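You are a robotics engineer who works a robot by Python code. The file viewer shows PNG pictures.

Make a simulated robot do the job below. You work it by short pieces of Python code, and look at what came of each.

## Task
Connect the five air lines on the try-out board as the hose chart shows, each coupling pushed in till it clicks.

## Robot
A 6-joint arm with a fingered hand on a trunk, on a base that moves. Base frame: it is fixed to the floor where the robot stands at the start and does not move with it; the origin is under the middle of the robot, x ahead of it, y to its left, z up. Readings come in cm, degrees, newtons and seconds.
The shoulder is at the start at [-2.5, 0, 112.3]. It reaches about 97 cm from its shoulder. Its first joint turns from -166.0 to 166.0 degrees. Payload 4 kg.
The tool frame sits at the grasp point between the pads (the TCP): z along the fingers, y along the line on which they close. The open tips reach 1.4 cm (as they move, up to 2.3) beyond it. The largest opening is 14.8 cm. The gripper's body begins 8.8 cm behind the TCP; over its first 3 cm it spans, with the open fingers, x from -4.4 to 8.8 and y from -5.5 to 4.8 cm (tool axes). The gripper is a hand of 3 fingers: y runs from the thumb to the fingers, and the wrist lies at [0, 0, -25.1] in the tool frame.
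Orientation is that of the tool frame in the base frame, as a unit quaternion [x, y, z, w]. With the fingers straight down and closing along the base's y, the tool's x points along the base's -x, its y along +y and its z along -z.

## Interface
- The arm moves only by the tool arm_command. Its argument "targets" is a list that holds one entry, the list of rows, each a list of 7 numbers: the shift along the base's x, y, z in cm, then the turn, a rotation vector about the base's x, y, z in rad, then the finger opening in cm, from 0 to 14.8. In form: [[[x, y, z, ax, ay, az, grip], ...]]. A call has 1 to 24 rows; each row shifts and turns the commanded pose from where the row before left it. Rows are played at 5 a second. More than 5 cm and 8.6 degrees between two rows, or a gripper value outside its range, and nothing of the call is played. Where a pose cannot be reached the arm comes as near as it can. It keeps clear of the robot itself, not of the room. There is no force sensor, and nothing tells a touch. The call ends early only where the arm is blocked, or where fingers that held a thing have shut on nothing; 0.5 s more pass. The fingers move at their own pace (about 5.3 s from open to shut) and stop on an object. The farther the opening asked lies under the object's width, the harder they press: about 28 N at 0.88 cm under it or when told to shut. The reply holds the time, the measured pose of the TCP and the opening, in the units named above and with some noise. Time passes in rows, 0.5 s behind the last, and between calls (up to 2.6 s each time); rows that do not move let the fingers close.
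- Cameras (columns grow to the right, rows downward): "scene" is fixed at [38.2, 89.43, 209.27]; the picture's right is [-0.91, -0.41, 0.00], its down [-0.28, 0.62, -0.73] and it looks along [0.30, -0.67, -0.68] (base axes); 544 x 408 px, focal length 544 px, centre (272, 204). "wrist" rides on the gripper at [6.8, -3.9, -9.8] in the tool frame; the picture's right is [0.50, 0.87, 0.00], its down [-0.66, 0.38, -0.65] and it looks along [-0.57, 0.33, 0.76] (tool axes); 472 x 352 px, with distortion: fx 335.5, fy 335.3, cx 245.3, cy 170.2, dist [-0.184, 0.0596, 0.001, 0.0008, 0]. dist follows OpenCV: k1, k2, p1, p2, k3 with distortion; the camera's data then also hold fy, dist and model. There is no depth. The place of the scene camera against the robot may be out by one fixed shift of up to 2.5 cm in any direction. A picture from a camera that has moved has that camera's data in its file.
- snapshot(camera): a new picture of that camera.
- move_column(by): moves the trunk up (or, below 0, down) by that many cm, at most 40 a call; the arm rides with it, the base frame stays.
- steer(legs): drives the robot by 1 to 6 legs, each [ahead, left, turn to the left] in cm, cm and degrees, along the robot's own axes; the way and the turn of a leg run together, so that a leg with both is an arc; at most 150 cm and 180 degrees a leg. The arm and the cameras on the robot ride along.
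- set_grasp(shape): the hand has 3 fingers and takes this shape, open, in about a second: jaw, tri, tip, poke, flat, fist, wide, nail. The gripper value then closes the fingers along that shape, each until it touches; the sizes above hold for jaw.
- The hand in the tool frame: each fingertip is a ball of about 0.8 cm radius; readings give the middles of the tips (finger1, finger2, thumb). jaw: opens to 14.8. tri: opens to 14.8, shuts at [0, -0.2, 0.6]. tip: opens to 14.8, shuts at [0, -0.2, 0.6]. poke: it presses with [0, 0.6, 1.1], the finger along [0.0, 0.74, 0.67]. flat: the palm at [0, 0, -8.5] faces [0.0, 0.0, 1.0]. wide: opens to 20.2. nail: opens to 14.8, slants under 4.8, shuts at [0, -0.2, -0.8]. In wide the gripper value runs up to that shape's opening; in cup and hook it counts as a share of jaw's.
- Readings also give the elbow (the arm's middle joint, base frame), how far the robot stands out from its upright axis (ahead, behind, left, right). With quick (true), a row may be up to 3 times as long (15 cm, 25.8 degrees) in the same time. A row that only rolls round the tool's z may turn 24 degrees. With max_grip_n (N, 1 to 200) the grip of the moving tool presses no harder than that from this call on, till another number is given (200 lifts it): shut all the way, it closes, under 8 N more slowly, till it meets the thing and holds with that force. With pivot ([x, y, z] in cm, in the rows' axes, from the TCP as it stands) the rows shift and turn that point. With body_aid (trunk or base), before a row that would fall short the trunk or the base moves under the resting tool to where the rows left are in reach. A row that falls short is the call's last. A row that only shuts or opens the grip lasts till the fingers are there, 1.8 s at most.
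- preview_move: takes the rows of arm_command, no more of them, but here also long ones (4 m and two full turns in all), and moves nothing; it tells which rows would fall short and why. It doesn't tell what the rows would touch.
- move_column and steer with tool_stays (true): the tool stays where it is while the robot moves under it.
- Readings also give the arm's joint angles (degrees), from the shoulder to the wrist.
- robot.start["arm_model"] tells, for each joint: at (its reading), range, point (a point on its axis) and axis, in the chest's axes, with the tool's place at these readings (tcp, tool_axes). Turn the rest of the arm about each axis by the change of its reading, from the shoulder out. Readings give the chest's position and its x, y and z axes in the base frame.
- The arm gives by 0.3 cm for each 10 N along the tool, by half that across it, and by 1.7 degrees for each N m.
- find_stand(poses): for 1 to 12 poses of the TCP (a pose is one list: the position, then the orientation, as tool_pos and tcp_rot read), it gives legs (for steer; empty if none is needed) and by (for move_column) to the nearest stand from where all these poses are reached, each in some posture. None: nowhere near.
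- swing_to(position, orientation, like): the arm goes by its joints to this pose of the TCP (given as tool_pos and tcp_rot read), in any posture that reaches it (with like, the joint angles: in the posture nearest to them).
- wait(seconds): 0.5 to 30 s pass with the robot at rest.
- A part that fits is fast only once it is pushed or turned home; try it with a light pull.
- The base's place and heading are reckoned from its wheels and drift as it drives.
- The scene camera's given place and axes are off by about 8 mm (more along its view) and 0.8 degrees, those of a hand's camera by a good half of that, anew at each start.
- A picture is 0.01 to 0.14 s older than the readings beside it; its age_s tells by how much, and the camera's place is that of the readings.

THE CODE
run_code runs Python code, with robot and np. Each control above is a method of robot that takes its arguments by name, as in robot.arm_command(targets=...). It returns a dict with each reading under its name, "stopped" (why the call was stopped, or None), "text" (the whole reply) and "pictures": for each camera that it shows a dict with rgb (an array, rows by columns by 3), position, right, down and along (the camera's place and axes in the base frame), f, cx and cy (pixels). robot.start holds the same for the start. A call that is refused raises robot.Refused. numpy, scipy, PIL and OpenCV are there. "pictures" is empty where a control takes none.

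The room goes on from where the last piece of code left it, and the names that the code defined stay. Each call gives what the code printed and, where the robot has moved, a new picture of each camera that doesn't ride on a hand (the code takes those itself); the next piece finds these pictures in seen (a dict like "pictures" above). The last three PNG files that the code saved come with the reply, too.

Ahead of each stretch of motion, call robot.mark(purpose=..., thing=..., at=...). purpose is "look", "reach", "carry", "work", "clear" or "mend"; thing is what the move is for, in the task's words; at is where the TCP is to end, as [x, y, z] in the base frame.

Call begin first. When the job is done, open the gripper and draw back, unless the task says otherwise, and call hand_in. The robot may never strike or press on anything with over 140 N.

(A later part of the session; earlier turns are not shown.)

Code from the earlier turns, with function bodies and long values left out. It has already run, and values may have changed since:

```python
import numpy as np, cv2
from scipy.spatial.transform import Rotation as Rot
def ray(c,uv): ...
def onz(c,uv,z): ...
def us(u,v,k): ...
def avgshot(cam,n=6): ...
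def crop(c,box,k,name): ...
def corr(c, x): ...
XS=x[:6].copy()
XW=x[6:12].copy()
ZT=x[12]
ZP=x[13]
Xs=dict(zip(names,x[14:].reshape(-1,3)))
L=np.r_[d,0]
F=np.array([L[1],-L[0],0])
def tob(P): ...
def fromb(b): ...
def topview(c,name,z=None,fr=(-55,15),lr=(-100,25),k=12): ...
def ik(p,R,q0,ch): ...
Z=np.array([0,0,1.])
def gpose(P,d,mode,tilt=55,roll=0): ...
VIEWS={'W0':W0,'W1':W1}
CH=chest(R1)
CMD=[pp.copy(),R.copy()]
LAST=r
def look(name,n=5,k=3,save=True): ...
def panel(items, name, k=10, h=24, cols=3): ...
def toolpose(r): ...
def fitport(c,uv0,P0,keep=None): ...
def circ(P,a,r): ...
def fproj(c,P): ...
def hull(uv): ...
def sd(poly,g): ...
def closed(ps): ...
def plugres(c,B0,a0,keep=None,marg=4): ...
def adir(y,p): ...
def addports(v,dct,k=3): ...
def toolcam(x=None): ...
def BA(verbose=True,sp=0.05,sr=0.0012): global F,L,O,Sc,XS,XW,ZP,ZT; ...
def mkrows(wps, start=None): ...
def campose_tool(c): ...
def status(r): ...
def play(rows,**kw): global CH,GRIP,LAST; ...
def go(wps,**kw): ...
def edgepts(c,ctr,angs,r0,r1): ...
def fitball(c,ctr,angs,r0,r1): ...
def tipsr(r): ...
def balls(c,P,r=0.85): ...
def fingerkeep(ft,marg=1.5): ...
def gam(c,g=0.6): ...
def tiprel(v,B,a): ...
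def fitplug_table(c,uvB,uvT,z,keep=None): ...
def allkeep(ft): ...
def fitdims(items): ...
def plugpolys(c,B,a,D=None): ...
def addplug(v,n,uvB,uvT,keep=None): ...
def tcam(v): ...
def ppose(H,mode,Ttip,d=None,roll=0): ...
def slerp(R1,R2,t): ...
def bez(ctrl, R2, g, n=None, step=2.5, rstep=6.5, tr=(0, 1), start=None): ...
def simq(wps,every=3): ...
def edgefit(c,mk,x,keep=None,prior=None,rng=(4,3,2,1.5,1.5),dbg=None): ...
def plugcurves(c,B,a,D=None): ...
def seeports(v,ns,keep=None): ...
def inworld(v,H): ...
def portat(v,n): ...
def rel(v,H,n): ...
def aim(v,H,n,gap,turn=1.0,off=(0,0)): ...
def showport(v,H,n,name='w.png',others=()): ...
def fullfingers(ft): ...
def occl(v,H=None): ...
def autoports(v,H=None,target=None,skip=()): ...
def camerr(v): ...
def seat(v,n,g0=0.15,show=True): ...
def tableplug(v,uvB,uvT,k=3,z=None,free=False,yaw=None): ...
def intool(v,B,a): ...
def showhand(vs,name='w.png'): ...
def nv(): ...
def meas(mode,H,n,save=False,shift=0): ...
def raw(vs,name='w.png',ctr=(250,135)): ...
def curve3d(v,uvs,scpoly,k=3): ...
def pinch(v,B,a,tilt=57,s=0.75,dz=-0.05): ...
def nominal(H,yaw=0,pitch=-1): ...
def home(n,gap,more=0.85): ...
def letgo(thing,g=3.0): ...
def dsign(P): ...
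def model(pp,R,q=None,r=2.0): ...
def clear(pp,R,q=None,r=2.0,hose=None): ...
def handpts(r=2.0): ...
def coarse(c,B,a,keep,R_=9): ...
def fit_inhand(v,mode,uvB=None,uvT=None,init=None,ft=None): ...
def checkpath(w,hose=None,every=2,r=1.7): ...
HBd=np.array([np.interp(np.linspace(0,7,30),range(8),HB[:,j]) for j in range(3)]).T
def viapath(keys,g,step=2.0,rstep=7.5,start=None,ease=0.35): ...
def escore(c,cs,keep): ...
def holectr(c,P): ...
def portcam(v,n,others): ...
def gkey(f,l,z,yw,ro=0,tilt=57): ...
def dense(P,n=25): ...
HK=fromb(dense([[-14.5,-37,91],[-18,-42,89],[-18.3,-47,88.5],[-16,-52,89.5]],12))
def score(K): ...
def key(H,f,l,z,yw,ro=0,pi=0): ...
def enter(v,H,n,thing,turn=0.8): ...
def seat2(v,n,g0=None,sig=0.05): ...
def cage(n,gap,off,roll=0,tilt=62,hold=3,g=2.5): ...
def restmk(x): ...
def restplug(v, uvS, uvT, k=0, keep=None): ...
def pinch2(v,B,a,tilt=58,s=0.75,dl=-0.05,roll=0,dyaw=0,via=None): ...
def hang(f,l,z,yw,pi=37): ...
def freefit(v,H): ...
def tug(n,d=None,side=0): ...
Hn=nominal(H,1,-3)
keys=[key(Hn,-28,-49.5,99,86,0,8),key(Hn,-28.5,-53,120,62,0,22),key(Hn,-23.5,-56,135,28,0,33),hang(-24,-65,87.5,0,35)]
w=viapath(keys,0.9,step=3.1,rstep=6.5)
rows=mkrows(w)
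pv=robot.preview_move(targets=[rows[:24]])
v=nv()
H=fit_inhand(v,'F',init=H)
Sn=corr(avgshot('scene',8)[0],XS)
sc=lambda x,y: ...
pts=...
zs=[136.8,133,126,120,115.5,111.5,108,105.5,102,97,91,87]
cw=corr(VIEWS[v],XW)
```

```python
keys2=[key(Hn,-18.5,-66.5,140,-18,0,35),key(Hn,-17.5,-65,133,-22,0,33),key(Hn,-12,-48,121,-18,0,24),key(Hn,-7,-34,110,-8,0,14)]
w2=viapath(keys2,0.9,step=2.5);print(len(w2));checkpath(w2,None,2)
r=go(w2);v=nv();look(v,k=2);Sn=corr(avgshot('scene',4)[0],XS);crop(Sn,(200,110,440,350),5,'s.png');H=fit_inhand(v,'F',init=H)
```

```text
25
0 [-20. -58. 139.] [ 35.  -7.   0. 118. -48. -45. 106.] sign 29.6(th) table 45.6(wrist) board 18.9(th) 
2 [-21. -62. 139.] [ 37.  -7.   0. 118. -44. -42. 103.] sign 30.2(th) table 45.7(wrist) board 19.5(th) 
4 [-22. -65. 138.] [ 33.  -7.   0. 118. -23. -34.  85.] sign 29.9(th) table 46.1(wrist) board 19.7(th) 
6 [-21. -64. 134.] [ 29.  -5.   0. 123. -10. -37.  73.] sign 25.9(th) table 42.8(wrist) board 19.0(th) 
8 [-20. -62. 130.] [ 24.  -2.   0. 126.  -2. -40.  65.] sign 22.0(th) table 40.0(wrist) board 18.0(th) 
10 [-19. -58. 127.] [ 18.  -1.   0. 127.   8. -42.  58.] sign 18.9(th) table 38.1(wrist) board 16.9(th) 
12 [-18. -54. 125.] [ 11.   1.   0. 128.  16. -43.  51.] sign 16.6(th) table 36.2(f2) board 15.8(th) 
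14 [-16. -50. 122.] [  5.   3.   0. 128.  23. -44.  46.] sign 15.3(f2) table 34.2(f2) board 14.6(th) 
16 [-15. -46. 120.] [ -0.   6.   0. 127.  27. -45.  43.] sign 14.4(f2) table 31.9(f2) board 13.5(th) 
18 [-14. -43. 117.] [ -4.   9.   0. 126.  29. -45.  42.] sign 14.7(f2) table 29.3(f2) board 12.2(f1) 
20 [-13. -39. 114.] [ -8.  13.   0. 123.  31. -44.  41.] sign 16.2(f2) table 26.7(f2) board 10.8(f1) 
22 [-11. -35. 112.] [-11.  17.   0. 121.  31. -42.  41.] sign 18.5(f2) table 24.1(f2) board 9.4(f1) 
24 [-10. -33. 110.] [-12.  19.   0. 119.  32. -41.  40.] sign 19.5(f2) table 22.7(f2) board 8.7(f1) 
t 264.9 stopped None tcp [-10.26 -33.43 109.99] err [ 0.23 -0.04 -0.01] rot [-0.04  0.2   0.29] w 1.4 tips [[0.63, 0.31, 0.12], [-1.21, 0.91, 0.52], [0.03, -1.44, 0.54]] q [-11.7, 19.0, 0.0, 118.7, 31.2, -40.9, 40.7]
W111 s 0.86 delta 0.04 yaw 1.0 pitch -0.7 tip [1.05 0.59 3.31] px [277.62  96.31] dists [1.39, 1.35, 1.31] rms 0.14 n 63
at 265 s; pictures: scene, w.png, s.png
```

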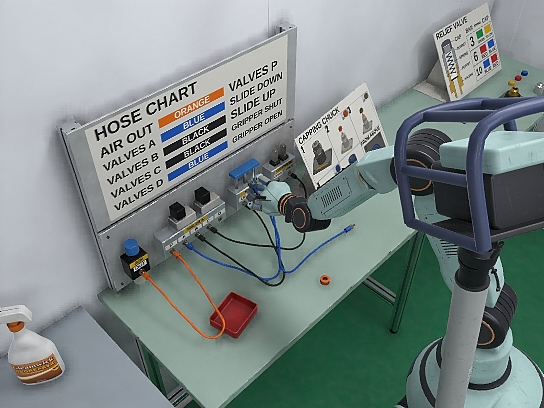

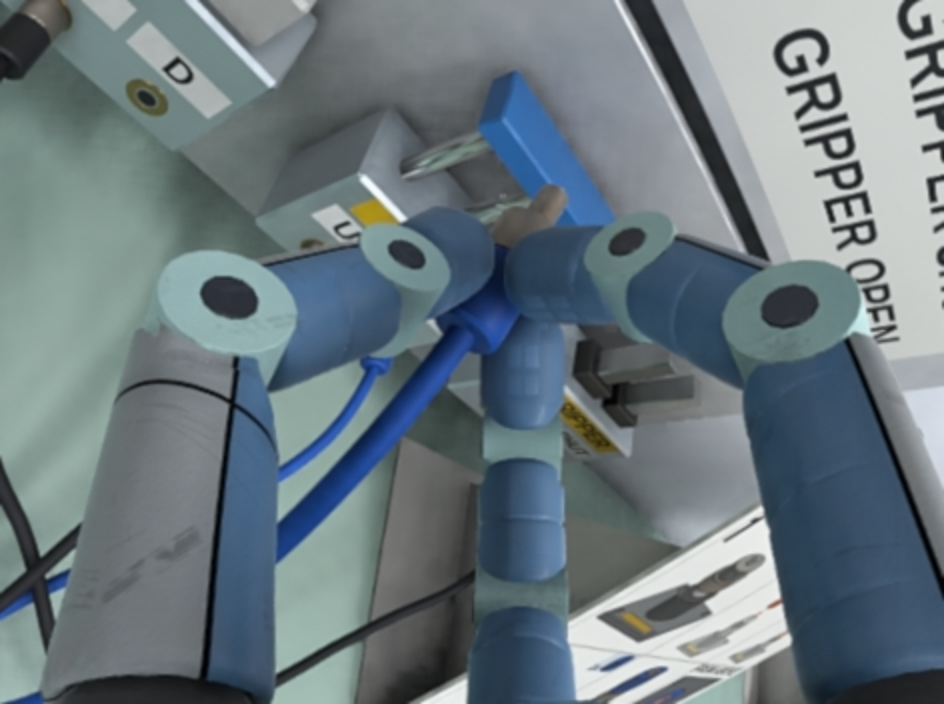

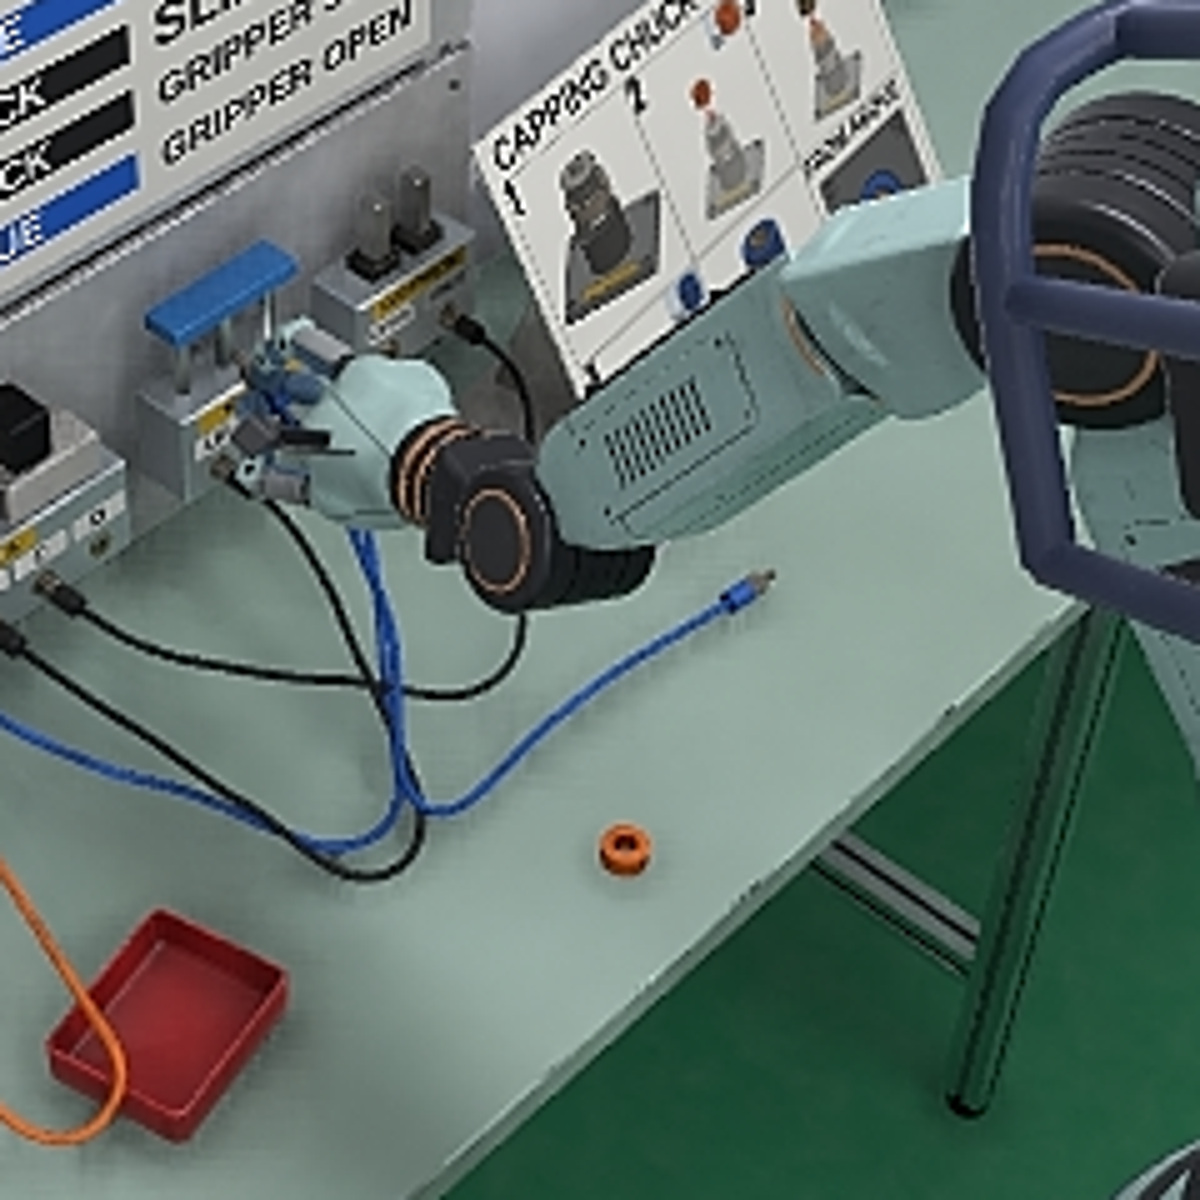

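```python
Hn=nominal(H,1.5,-0.5)
w=viapath([key(Hn,-4,-29.5,100,-2,0,4),key(Hn,-1.85,-28.45,ZP+0.1,0)],0.9,step=2.4);checkpath(w,None,3)
r=go(w);v,H,e=meas('F',H,'D',save=True);showport(v,H,'D','a.png');Hf=freefit(v,H);_=rel(v,Hf,'D')
```

```text
0 [-10. -33. 109.] [-12.  20.   0. 118.  32. -41.  40.] sign 19.6(f2) table 22.1(f2) board 8.5(f1) 
3 [ -9. -30. 104.] [-13.  26.   0. 113.  33. -32.  38.] sign 21.0(f2) table 17.0(f2) board 6.6(f1) 
6 [ -6. -29.  97.] [-12.  34.   0. 105.  31. -26.  39.] sign 22.3(f2) table 10.5(f2) board 4.1(f1) 
8 [ -5. -28.  95.] [-12.  37.   0. 102.  30. -25.  39.] sign 22.7(f2) table 8.3(f2) board 3.1(f1) 
t 267.6 stopped None tcp [ -5.   -28.56  95.1 ] err [ 0.26 -0.16 -0.03] rot [ 0.03 -0.06 -0.01] w 1.39 tips [[0.63, 0.31, 0.12], [-1.19, 0.94, 0.55], [0.07, -1.28, 0.58]] q [-11.7, 37.5, 0.0, 101.7, 29.0, -24.7, 39.7]
W112 s 0.93 delta 0.10 yaw 2.7 pitch -1.9 tip [1.01 0.51 3.36] px [275.7   95.68] dists [1.42, 1.32, 1.24] rms 0.16 n 60
W112 ports {'D': [-0.6, -0.4]}
tip-port (f,l,z) [-1.63  0.01 -0.1 ] yaw,pitch [ 1.29 -1.22]
camerr [ 0.22 -0.03 -0.12]
W112 tip [1.02 0.49 3.3 ] a [0.48 0.24 0.85] rms 0.15 [0.04 0.03 0.07 0.02 0.01]
tip-port (f,l,z) [-1.68  0.03 -0.06] yaw,pitch [ 0.49 -2.15]
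at 268 s; pictures: scene, w.png, a.png
```

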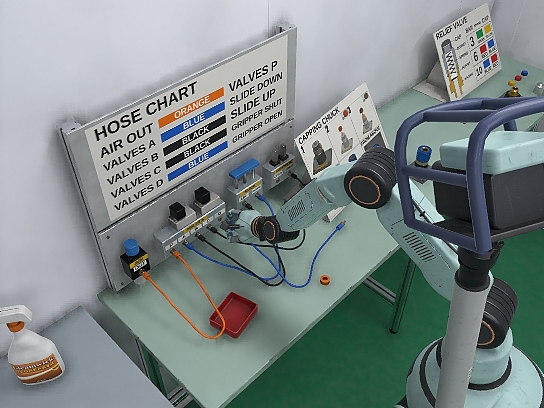

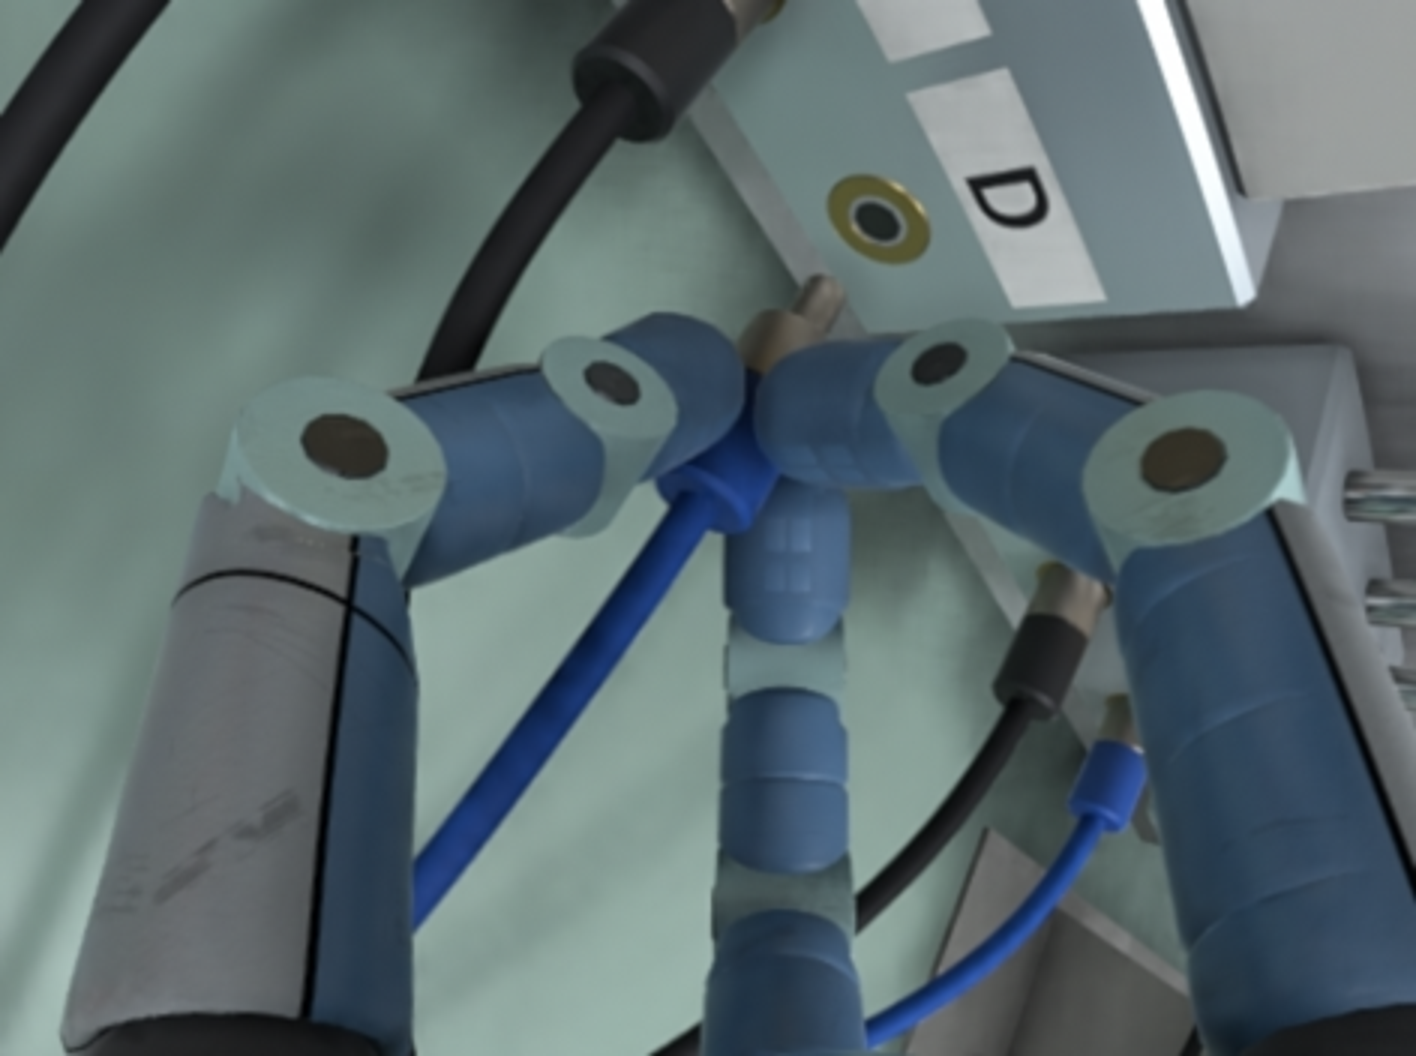

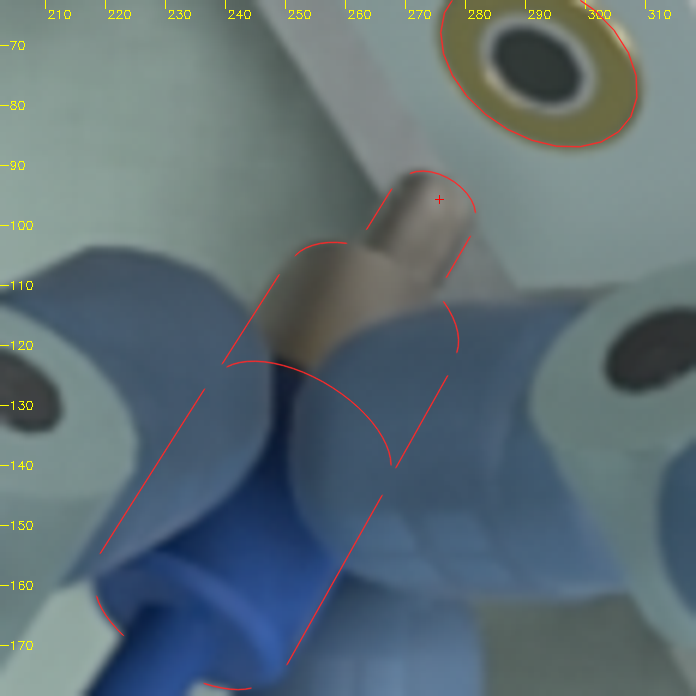

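```python
def enter(v,H,n,thing,turn=0.8):
    pp,R=aim(v,H,n,0.35,turn=turn);go([(pp,R,0.9,3)]);v1,H1,e=meas('F',H,n)
    enter.off=np.array([F,L,Z])@((campose_tool(VIEWS[v1])[0]+toolpose(LAST)[0])/2-CMD[0])
    if np.hypot(e@L,e@Z)>0.4 or edgefit.rms>0.4 or e@F>-0.05: showport(v1,H1,n);print('CHECK');return v1,H1,False
    d=Xs[n]-VIEWS[v1]['position'];d=np.array([d@L,d@Z]);d/=np.linalg.norm(d);keep_=0.55*d*(np.array([e@L,e@Z])@d)+[0,0.03]
    pp,R=aim(v1,H1,n,0.08,turn=0.4,off=keep_)
    robot.mark(purpose='work',thing=thing,at=list(map(float,pp+F*1.3)))
    go([(pp,R,0.9,2),(pp+F*1.15,R,0.9,4)]);v2=nv();look(v2,save=False);camerr(v2);t=seat2(v2,n,0.55)
    showport(v1,H1,n,'a.png');panel([t,t[:2]],'w.png',k=4,h=50);return v2,H1,True
v,H,ok=enter(v,H,'D','blue coupling into VALVES D',turn=0.5);print(ok,seat2.gap,enter.off)
```

```text
tip-port (f,l,z) [-1.63  0.01 -0.1 ] yaw,pitch [ 1.29 -1.22]
t 268.8 stopped None tcp [ -3.78 -28.53  95.08] err [ 0.2  -0.16 -0.11] rot [-0.23 -0.01  0.  ] w 1.39 tips [[0.63, 0.31, 0.12], [-1.1, 1.01, 0.47], [0.07, -1.28, 0.58]] q [-11.6, 38.7, 0.0, 99.0, 31.5, -24.1, 37.0]
W113 s 0.92 delta 0.16 yaw 3.1 pitch -1.2 tip [1.06 0.52 3.34] px [276.37  95.17] dists [1.4, 1.35, 1.24] rms 0.16 n 59
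W113 ports {'D': [-0.0, 0.6]}
tip-port (f,l,z) [-0.34 -0.06  0.08] yaw,pitch [ 1.16 -0.17]
camerr [ 0.23 -0.16 -0.07]
tip-port (f,l,z) [-0.34 -0.06  0.08] yaw,pitch [ 1.16 -0.17]
t 270.2 stopped None tcp [ -2.7  -28.34  95.36] err [-0.12 -0.06  0.21] rot [-0.11  0.19  0.13] w 1.47 tips [[0.63, 0.31, 0.12], [-1.18, 0.93, 0.52], [0.07, -1.28, 0.58]] q [-11.7, 39.9, 0.0, 96.2, 34.8, -22.8, 34.0]
camerr [-0.13 -0.13 -0.09]
W114 D gap 0.57 yaw,pitch [0.44 0.7 ] rms 0.17 32 port shift [-0.   -0.04 -0.05]
 tips s,l,up [[1.37, 0.16, 1.49], [0.91, -1.27, 0.24], [1.07, 1.27, 0.18]]
True 0.5725104268830695 [ 0.22 -0.16 -0.09]
at 270 s; pictures: scene, a.png, w.png
```

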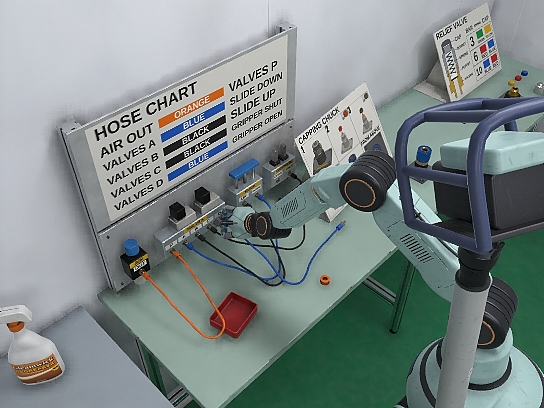

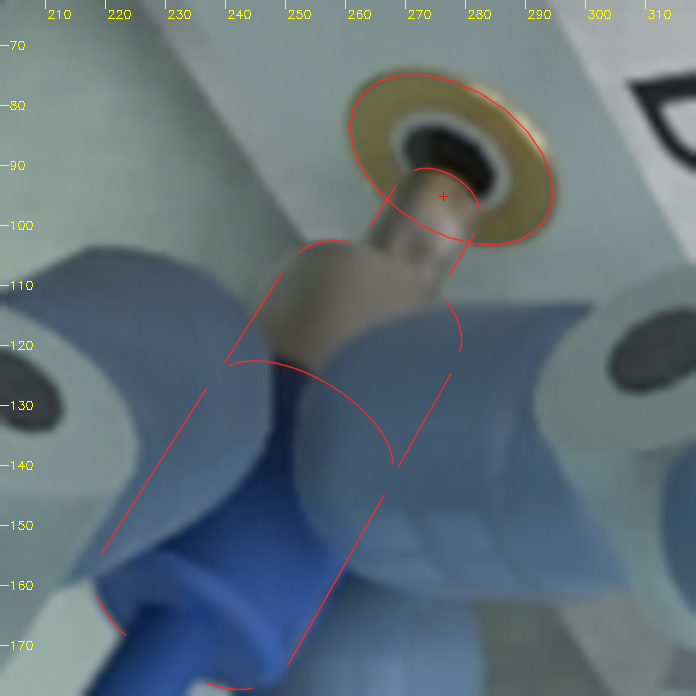

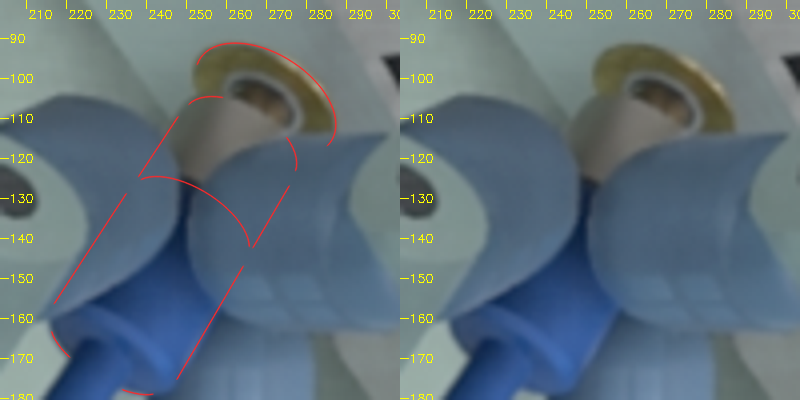

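```python
v=cage('D',0.53,(0.18,-0.12,-0.07),roll=-5,g=2.7);panel([cage.t,cage.t[:2]],'w.png',k=5,h=50)
```

```text
t 271.8 stopped None tcp [ -2.95 -28.43  94.62] err [ 0.17 -0.02 -0.04] rot [ 0.07  0.27 -0.  ] w 2.76 tips [[1.75, 1.09, 0.58], [-1.76, 1.13, 0.58], [0.03, -2.14, 0.52]] q [-9.8, 41.1, 0.0, 100.2, 13.4, -31.5, 56.5]
camerr [ 0.18 -0.14 -0.08]
W115 D gap 0.71 yaw,pitch [-0.83  0.12] rms 0.30 85 port shift [-0.   -0.1  -0.12]
 tips s,l,up [[2.26, -0.19, 2.08], [0.85, -1.76, -0.73], [0.7, 1.96, -0.45]]
at 272 s; pictures: scene, w.png
```

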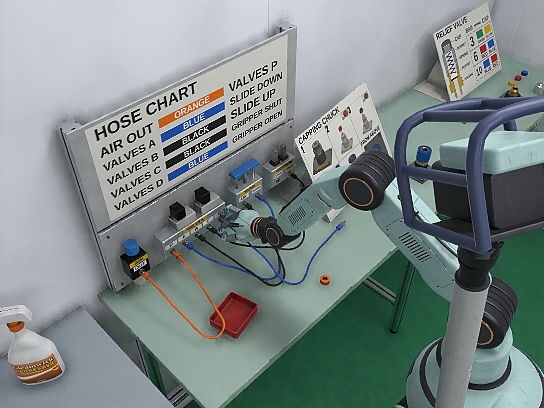

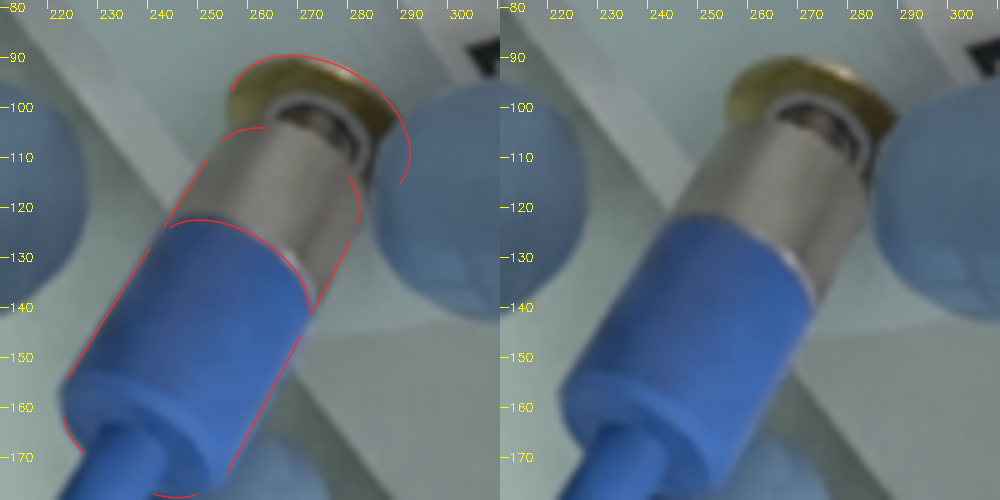

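```python
p0,R=CMD[0].copy(),CMD[1].copy()
go([(p0,R,0.0,1),(p0+F*1.55-Z*0.12-L*0.05,R,0.0,5)],max_grip_n=22);v=nv();look(v,save=False);camerr(v);home.t=t=seat2(v,'D',-0.05);panel([t,t[:2]],'w.png',k=5,h=50)
```

```text
t 274.2 stopped None tcp [ -2.14 -28.47  94.84] err [-0.57 -0.01  0.3 ] rot [-0.09 -0.11  0.04] w 1.21 tips [[0.84, 0.5, 0.46], [-1.36, 0.87, 0.46], [0.05, -1.17, 0.56]] q [-9.5, 42.0, 0.0, 98.2, 13.2, -30.5, 56.3]
camerr [-0.59 -0.01  0.19]
W116 D gap -0.02 yaw,pitch [4.24 0.82] rms 0.15 33 port shift [ 0.   -0.02 -0.07]
 tips s,l,up [[1.69, 0.07, 1.29], [0.78, -1.15, -0.33], [1.14, 1.28, 0.01]]
at 274 s; pictures: scene, w.png
```

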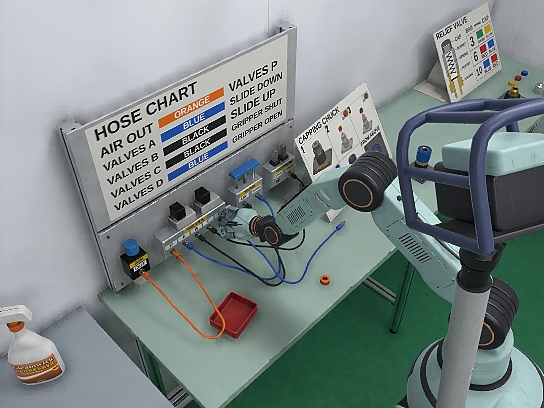

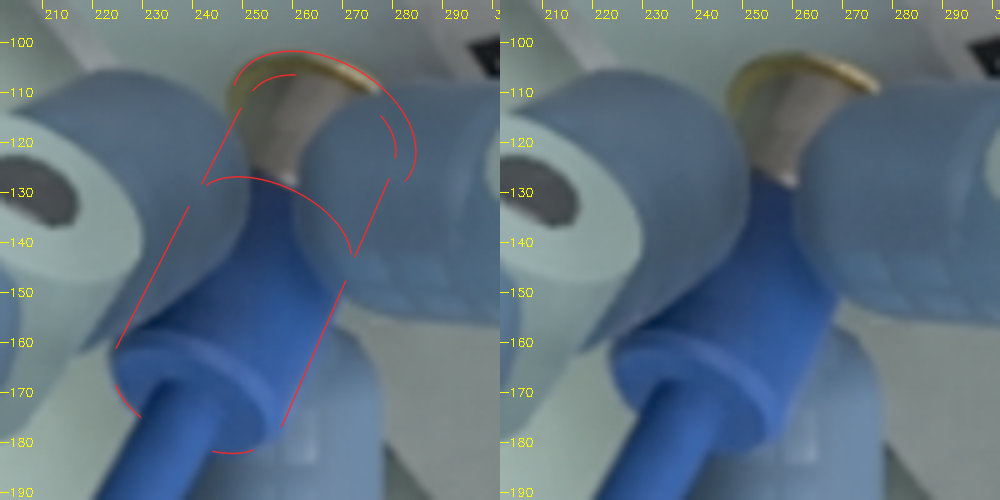

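```python
ok=tug('D',1.25,Z*0.15+L*0.05)
Sn=corr(avgshot('scene',8)[0],XS);topview(Sn,'top.png',fr=(-45,5),lr=(-90,-20),k=16);crop(Sn,(320,205,360,245),20,'s.png')
```

```text
t 275.1 stopped None tcp [ -2.28 -28.56  94.73] err [ 0.54 -0.15  0.04] rot [ 0.03 -0.31  0.24] w 1.18 tips [[0.94, 0.5, 0.52], [-1.23, 0.92, 0.5], [0.05, -1.17, 0.56]] q [-9.7, 41.5, 0.0, 99.4, 13.0, -31.6, 56.6]
camerr [ 0.48 -0.13  0.12]
W117 D gap 0.02 yaw,pitch [4.31 0.23] rms 0.15 34 port shift [-0.   -0.09  0.01]
 tips s,l,up [[1.64, 0.13, 1.34], [0.75, -1.13, -0.24], [1.0, 1.3, -0.0]]
TUG D True 0.51
at 275 s; pictures: scene, t.png, top.png, s.png
```

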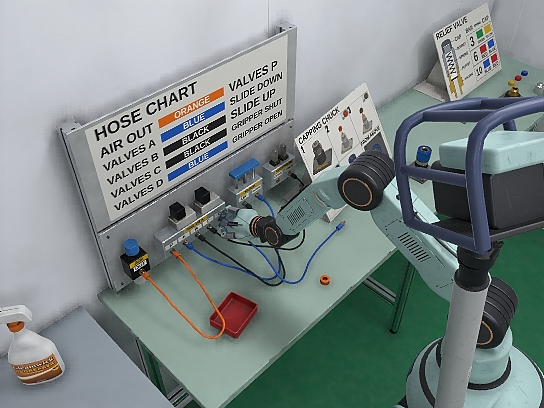

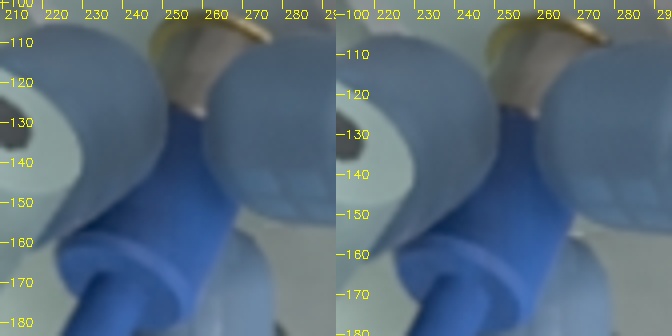

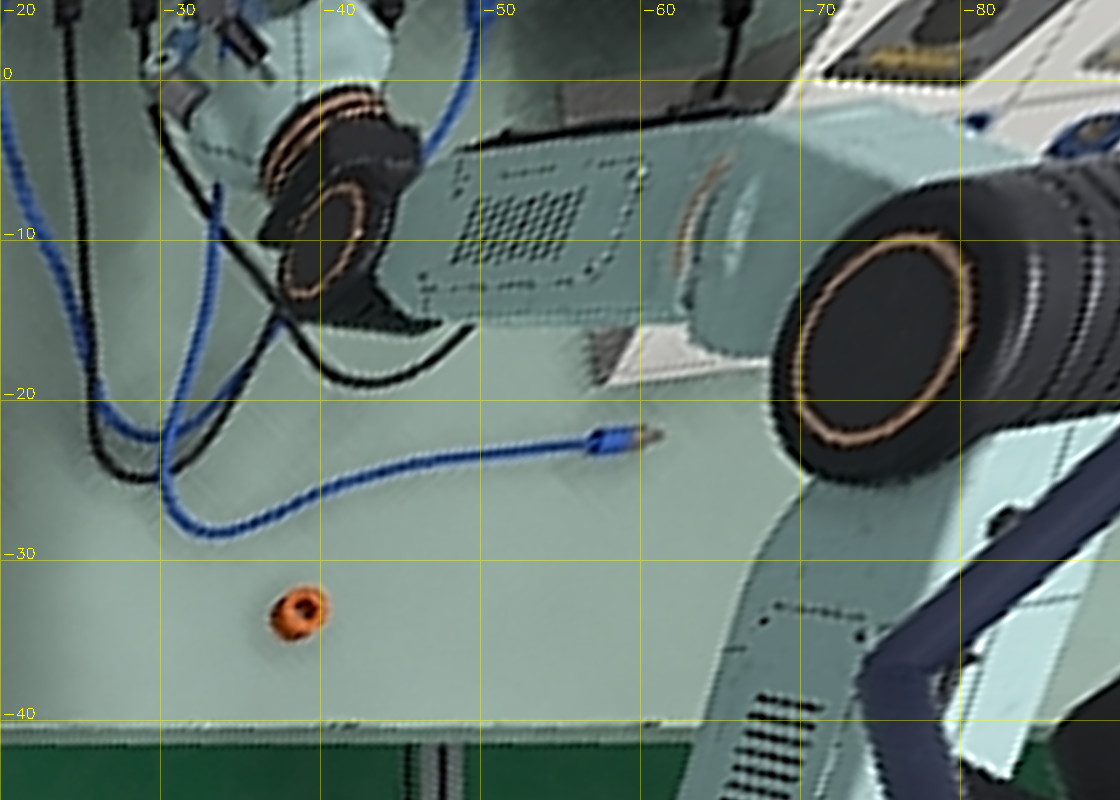

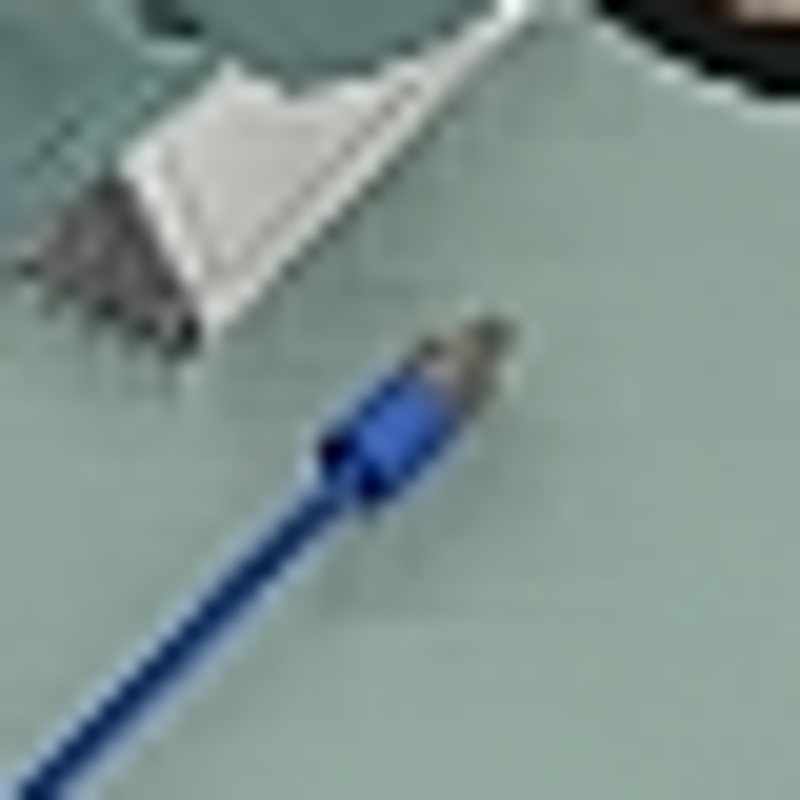

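```python
sc=lambda x,y:np.array(us(x,y,20))+[320,205]
Bl=onz(Sn,sc(355,472),ZT);Tl=onz(Sn,sc(500,325),ZT);al=(Tl-Bl)/np.linalg.norm(Tl-Bl);print(tob(Bl),tob(Tl),np.degrees(np.arctan2(al@L,al@F)))
PG=Bl+al*0.75;ah=al;lf=np.cross(Z,ah)
print(tob(HK)[::4],tob(HBd)[::4])
HS=fromb(dense([(0,-58.7,94.16),(-3,-58.7,94.16),(-7,-57.3,93.2),(-12,-53.5,91),(-18,-47,88.5),(-20,-41,88)]));HD=fromb(dense([(0,-43.7,94.16),(-4,-43.5,94)]));HH=np.vstack([HS,HD,HBd,HK])
q=np.array(LAST['joint angles'])
def rep(p_,R_,r_):
    q_,e=ik(p_,R_,q,CH);o=clear(p_,R_,q_,r_,HH);print(q_.round(0),{k:np.round([x[0],x[3]],1).tolist() for k,x in o.items()})
for dy in(0,4): rep(*gpose(PG,Rot.from_euler('z',dy,degrees=True).apply(ah),'F',58),2.0)
for ro in(0,15,25,35,45):
    print(ro);rep(*gpose(Xs['G1']-F*5.3,F,'F',56,ro),1.4);rep(*gpose(Xs['G1']-F*2.8-Z*0.55,F,'F',62,ro),2.0)
```

```text
[-22.81 -56.94  85.71] [-22.35 -61.09  85.71] -83.67822978557352
[[-14.5  -37.    91.  ]
 [-18.05 -42.45  88.93]
 [-18.2  -47.91  88.54]] [[ -3.76 -43.28  94.4 ]
 [ -7.35 -42.41  93.62]
 [ -8.86 -41.44  93.27]
 [-10.16 -40.48  92.78]
 [-11.53 -39.45  92.06]
 [-13.86 -37.52  90.62]
 [-15.75 -35.88  89.4 ]
 [-17.89 -34.    88.32]]
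[ -2.  48.   0. 100. 101. -60.  32.] {'f1': [3.5, 7.1], 'f2': [4.4, 6.8], 'th': [0.8, 0.9], 'body': [8.2, 3.4], 'cam': [4.9, 4.2], 'wrist': [17.7, 8.4], 'fore': [19.0, 8.8]}
[ -2.  47.   0. 103.  96. -58.  34.] {'f1': [3.4, 7.4], 'f2': [4.4, 7.5], 'th': [0.9, 1.3], 'body': [8.5, 3.9], 'cam': [5.5, 4.4], 'wrist': [18.3, 9.1], 'fore': [19.6, 9.6]}
0
[ 17.  38.   0. 101. -36. -26.  86.] {'f1': [1.3, 4.3], 'f2': [-1.3, 0.9], 'th': [5.2, 4.4], 'body': [1.5, 7.1], 'cam': [7.3, 10.2], 'wrist': [13.2, 16.6], 'fore': [13.5, 17.4]}
[ 16.  42.   0.  98. -29. -33.  79.] {'f1': [1.4, 4.6], 'f2': [-1.1, -0.5], 'th': [4.5, 4.9], 'body': [-0.0, 5.1], 'cam': [5.8, 8.6], 'wrist': [11.1, 13.7], 'fore': [11.3, 14.5]}
15
[ 12.  38.   0. 103.  -7. -25.  48.] {'f1': [3.5, 4.7], 'f2': [-0.9, 1.6], 'th': [6.1, 4.3], 'body': [2.8, 7.1], 'cam': [8.8, 7.5], 'wrist': [13.9, 16.5], 'fore': [14.3, 16.9]}
[ 13.  42.   0.  99.  -9. -33.  50.] {'f1': [3.6, 5.2], 'f2': [-0.5, 0.4], 'th': [5.6, 4.8], 'body': [1.4, 5.3], 'cam': [7.4, 5.9], 'wrist': [11.6, 13.6], 'fore': [12.0, 14.0]}
25
[ 10.  38.   0. 104.  10. -29.  26.] {'f1': [4.9, 4.9], 'f2': [-0.6, 2.1], 'th': [6.5, 4.1], 'body': [3.6, 7.0], 'cam': [9.8, 5.6], 'wrist': [14.5, 15.8], 'fore': [14.9, 16.0]}
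[ 10.  43.   0. 100.   3. -35.  32.] {'f1': [5.0, 5.6], 'f2': [0.1, 1.1], 'th': [6.2, 4.5], 'body': [2.4, 5.2], 'cam': [8.4, 4.1], 'wrist': [12.0, 13.0], 'fore': [12.6, 13.2]}
35
[  7.  40.   0. 104.  22. -35.   9.] {'f1': [6.2, 5.1], 'f2': [-0.0, 2.5], 'th': [6.7, 3.7], 'body': [4.5, 6.7], 'cam': [10.7, 3.7], 'wrist': [15.1, 14.6], 'fore': [15.6, 14.7]}
[  8.  44.   0. 101.  12. -39.  17.] {'f1': [6.4, 5.9], 'f2': [0.7, 1.7], 'th': [6.7, 4.1], 'body': [3.3, 5.1], 'cam': [9.4, 2.1], 'wrist': [12.5, 11.9], 'fore': [13.2, 12.2]}
45
[  5.  41.   0. 104.  29. -42.  -3.] {'f1': [7.3, 5.3], 'f2': [0.4, 2.8], 'th': [6.8, 3.2], 'body': [5.3, 6.3], 'cam': [11.5, 1.7], 'wrist': [15.7, 13.0], 'fore': [16.3, 13.0]}
[  6.  45.   0. 100.  19. -45.   3.] {'f1': [7.6, 5.1], 'f2': [1.2, 2.3], 'th': [7.0, 3.7], 'body': [4.1, 4.8], 'cam': [10.1, 0.2], 'wrist': [12.9, 10.6], 'fore': [13.8, 10.7]}
at 275 s; pictures: none, as the robot has not moved
```

```python
pp,R2=gpose(PG+Z*2.3-ah*1.7-lf*0.7,ah,'F',58);st=(CMD[0]+F*0.3,CMD[1])
keys=[(st[0]+Z*4-F*2.5,CMD[1]),gkey(-15,-38,100,-38),gkey(-23,-52,94,-77,0,58),(pp,R2)]
w=viapath(keys,2.9,step=3.2,start=st);checkpath(w,HH,2,2.1)
letgo('blue coupling in VALVES D')
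robot.mark(purpose='reach',thing='other coupling of the second blue air line',at=list(map(float,gpose(PG,ah,'F',58)[0])))
r=go(w);v=nv();look(v);VK=v
c=corr(VIEWS[v],XW);B,a=tableplug(v,*coarse(c,Bl,al,occl(v),12),k=0);panel([tableplug.t],'a.png',k=5,h=50)
```

```text
0 [ -3. -28.  96.] [-10.  40.   0. 101.  14. -31.  56.] sign 22.8(f2) table 8.4(f2) board 0.8(f1) hose 6.8(f2) 
2 [ -6. -29.  99.] [-11.  33.   0. 108.  19. -31.  52.] sign 22.0(f2) table 12.1(f2) board 4.0(f1) hose 7.7(f2) 
4 [-10. -32. 101.] [-14.  27.   0. 114.  47. -35.  36.] sign 20.3(f2) table 13.4(f2) board 8.2(f1) hose 7.7(f2) 
6 [-13. -36. 101.] [-16.  26.   0. 114.  69. -41.  24.] sign 18.2(f2) table 13.9(f2) board 11.2(f1) hose 7.3(f2) 
8 [-16. -39. 101.] [-17.  27.   0. 112.  86. -49.  18.] sign 15.6(f1) table 13.9(th) board 13.8(cam) hose 7.4(th) 
10 [-19. -43. 100.] [-16.  29.   0. 110.  95. -56.  19.] sign 12.6(f1) table 12.8(th) board 14.3(cam) hose 7.7(th) 
12 [-22. -48.  98.] [-12.  32.   0. 109. 100. -60.  23.] sign 10.0(f1) table 10.6(th) board 15.2(cam) hose 6.9(th) 
14 [-23. -53.  94.] [ -8.  37.   0. 107. 103. -61.  27.] sign 6.4(th) table 7.2(f2) board 15.5(cam) hose 4.3(th) 
16 [-24. -56.  90.] [ -5.  43.   0. 104. 102. -61.  31.] sign 3.5(th) table 3.0(f2) board 15.3(cam) hose 1.2(th) 
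17 [-24. -56.  89.] [ -4.  45.   0. 103. 103. -61.  31.] sign 2.9(th) table 2.0(f2) board 15.2(cam) hose 1.2(th) 
t 276.5 stopped None tcp [ -2.25 -28.63  94.66] err [ 0.27 -0.22 -0.03] rot [-0.04  0.08  0.07] w 3.22 tips [[1.88, 1.06, 0.55], [-2.01, 1.27, 0.62], [-0.03, -2.49, 0.6]] q [-9.6, 41.6, 0.0, 99.0, 13.3, -30.9, 56.3]
t 280.5 stopped None tcp [-23.53 -56.28  89.13] err [ 0.09 -0.25  0.06] rot [0.02 0.43 0.17] w 2.91 tips [[1.88, 1.06, 0.55], [-1.94, 1.08, 0.55], [0.0, -2.3, 0.63]] q [-3.7, 44.9, 0.0, 102.2, 102.5, -60.7, 30.5]
W118 plug B [-22.88 -56.9   85.7 ] yaw -84.8 pitch 0.1 rms 0.15 94
at 281 s; pictures: scene, w.png, a.png
```

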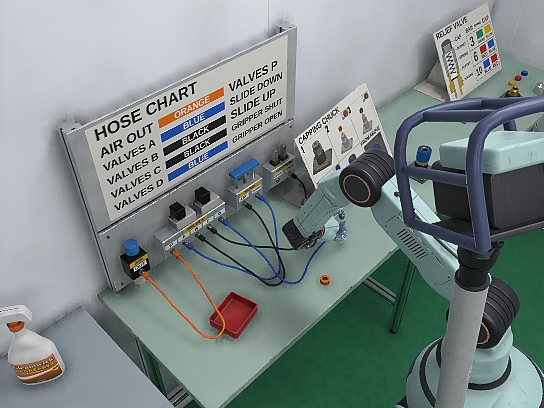

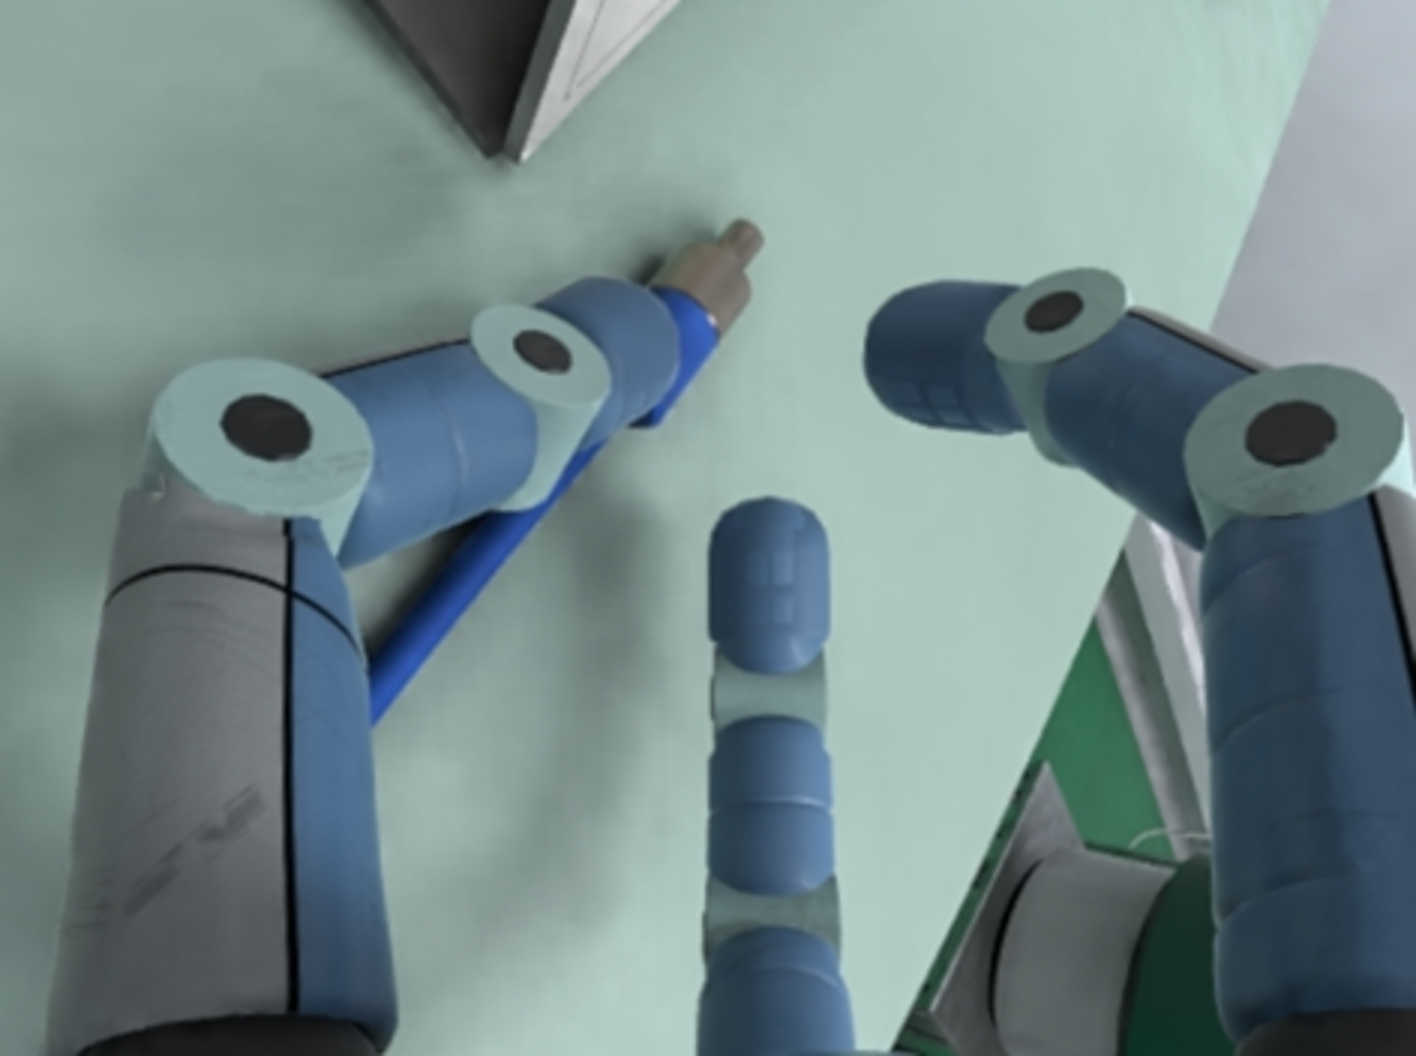

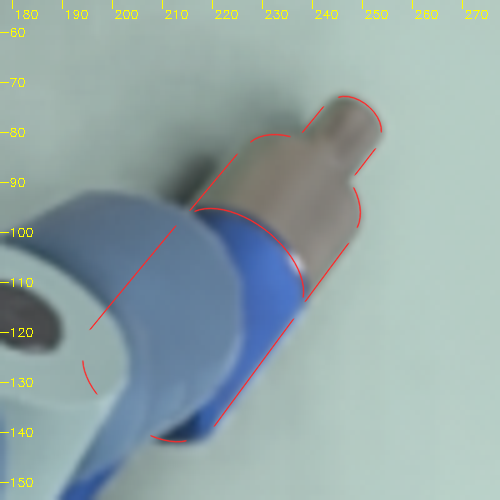

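```python
P_=onz(c,us(521,160,3),85.4);print(tob(P_),dsign(P_))
H=pinch(VK,B,a,tilt=58,s=0.85,dz=-0.08)
```

```text
[-19.26 -57.9   85.4 ] [0.1]
t 283.1 stopped None tcp [-22.78 -57.81  86.67] err [ 0.19 -0.22 -0.02] rot [0.04 0.31 0.39] w 1.53 tips [[0.6, 0.37, 0.22], [-1.16, 1.02, 0.43], [0.0, -1.36, 0.53]] q [-2.0, 48.7, 0.0, 98.9, 101.8, -60.1, 31.0]
camerr [ 0.15 -0.06  0.05]
[ 1.31 -0.03  1.52]
[ 0.86 -1.48  0.39]
[0.83 1.16 0.17]
W119 s 0.84 delta 0.13 yaw 2.7 pitch -3.4 tip [0.95 0.49 3.42] px [274.43  95.78] dists [1.37, 1.38, 1.28] rms 0.15 n 63
at 283 s; pictures: scene, w.png
```

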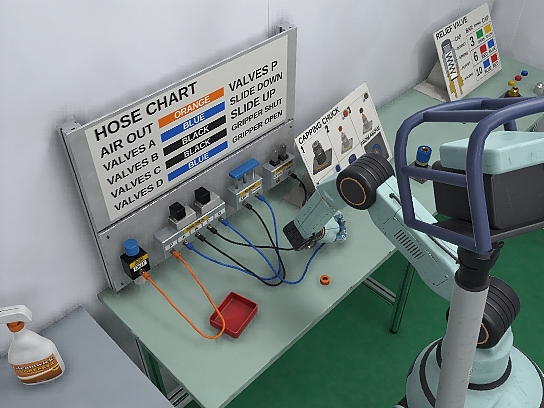

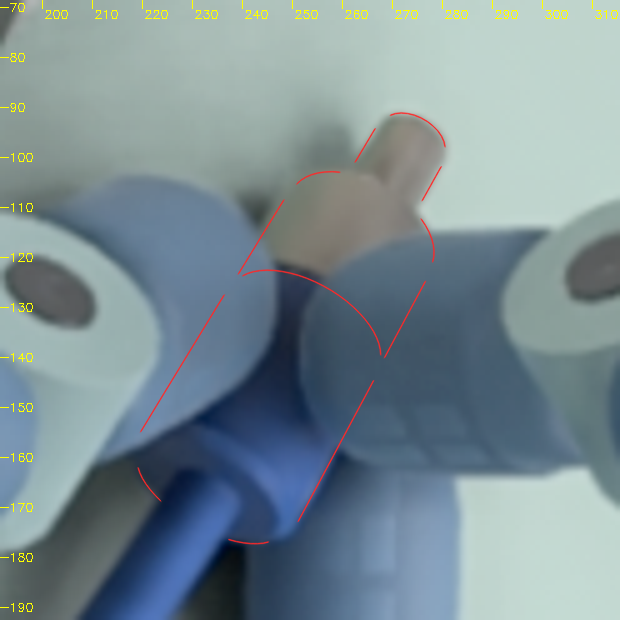

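```python
Hn=nominal(H,2,-1);print(tob(Xs['G1']),tob(Xs['G2']))
kk=[(-23,-57,93,-80,0,5),(-17,-52,99,-60,8,5),(-7,-51.5,97.5,-28,28,2),(-1.45,-53.15,ZP+0.1,-1.5,43,0)]
keys=[key(Hn,*k) for k in kk];w=viapath(keys,0.9,step=2.6,rstep=6.5);print(len(w));checkpath(w,HH,1,1.4)
print([round(float(dsign(x[0]+x[1]@(Hn[0]+4.2*Hn[1]))[0]),1) for x in w])
```

```text
[  0.   -53.33  94.17] [  0.   -58.73  94.15]
20
0 [-23. -57.  87.] [ -3.  48.   0. 100. 102. -61.  31.] sign 1.9(th) table 0.7(f2) board 14.6(cam) hose 1.2(th) 
1 [-23. -56.  89.] [ -4.  46.   0. 101. 103. -62.  31.] sign 3.0(th) table 2.2(f2) board 14.9(cam) hose 1.3(th) 
2 [-23. -55.  91.] [ -5.  43.   0. 102. 104. -64.  31.] sign 4.5(th) table 4.4(f2) board 15.1(cam) hose 1.8(th) 
3 [-24. -54.  93.] [ -7.  41.   0. 104. 104. -65.  30.] sign 6.0(th) table 6.5(f2) board 15.4(cam) hose 3.5(th) 
4 [-23. -52.  95.] [ -9.  38.   0. 105. 103. -66.  27.] sign 7.3(th) table 8.5(th) board 15.3(cam) hose 5.2(th) 
5 [-22. -51.  97.] [-10.  36.   0. 106. 102. -65.  23.] sign 8.1(th) table 10.2(th) board 14.6(cam) hose 6.6(th) 
6 [-21. -50.  99.] [-11.  35.   0. 105. 100. -65.  19.] sign 8.6(th) table 11.7(th) board 13.7(cam) hose 7.7(th) 
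7 [-19. -49.  99.] [-12.  33.   0. 105.  98. -63.  14.] sign 8.5(f1) table 12.6(th) board 12.7(cam) hose 8.1(th) 
8 [-18. -49. 100.] [-11.  33.   0. 105.  94. -60.  10.] sign 7.6(f1) table 12.4(th) board 12.0(cam) hose 7.4(th) 
9 [-16. -49.  99.] [-10.  33.   0. 105.  91. -57.   6.] sign 6.8(f1) table 12.1(th) board 11.2(cam) hose 6.7(th) 
10 [-15. -49.  99.] [ -9.  34.   0. 104.  88. -55.   2.] sign 6.1(f1) table 11.7(th) board 10.3(cam) hose 5.8(th) 
11 [-13. -49.  99.] [ -8.  35.   0. 103.  84. -53.  -2.] sign 5.4(f2) table 11.2(th) board 9.5(cam) hose 5.0(th) 
12 [-11. -49.  99.] [ -7.  36.   0. 103.  80. -51.  -5.] sign 4.9(f2) table 10.7(th) board 8.8(cam) hose 4.1(th) 
13 [-10. -49.  98.] [ -6.  37.   0. 102.  75. -49.  -8.] sign 4.6(f2) table 10.1(th) board 8.1(f1) hose 3.5(th) 
14 [ -9. -50.  98.] [ -5.  38.   0. 102.  69. -47.  -9.] sign 4.3(f2) table 9.4(th) board 6.8(f1) hose 3.1(th) 
15 [ -8. -50.  97.] [ -3.  39.   0. 102.  61. -45.  -8.] sign 3.5(f2) table 8.7(th) board 5.7(f1) hose 3.0(th) 
16 [ -7. -51.  96.] [ -1.  40.   0. 103.  52. -44.  -7.] sign 2.3(f2) table 7.8(th) board 4.7(f1) hose 3.4(th) 
17 [ -6. -52.  96.] [  1.  41.   0. 102.  43. -43.  -5.] sign 1.2(f2) table 6.9(th) board 3.7(f1) hose 3.2(cam) 
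18 [ -5. -52.  95.] [  3.  42.   0. 102.  37. -43.  -4.] sign 1.0(f2) table 6.2(th) board 3.1(f1) hose 2.1(cam) 
19 [ -5. -52.  95.] [  4.  42.   0. 102.  33. -42.  -3.] sign 0.9(f2) table 5.9(th) board 2.9(f1) hose 1.6(cam) 
[4.1, 4.8, 5.9, 6.8, 7.4, 7.5, 7.3, 6.8, 5.9, 5.0, 4.5, 4.6, 5.1, 6.0, 7.0, 7.9, 8.9, 9.9, 10.6, 10.9]
at 283 s; pictures: none, as the robot has not moved
```

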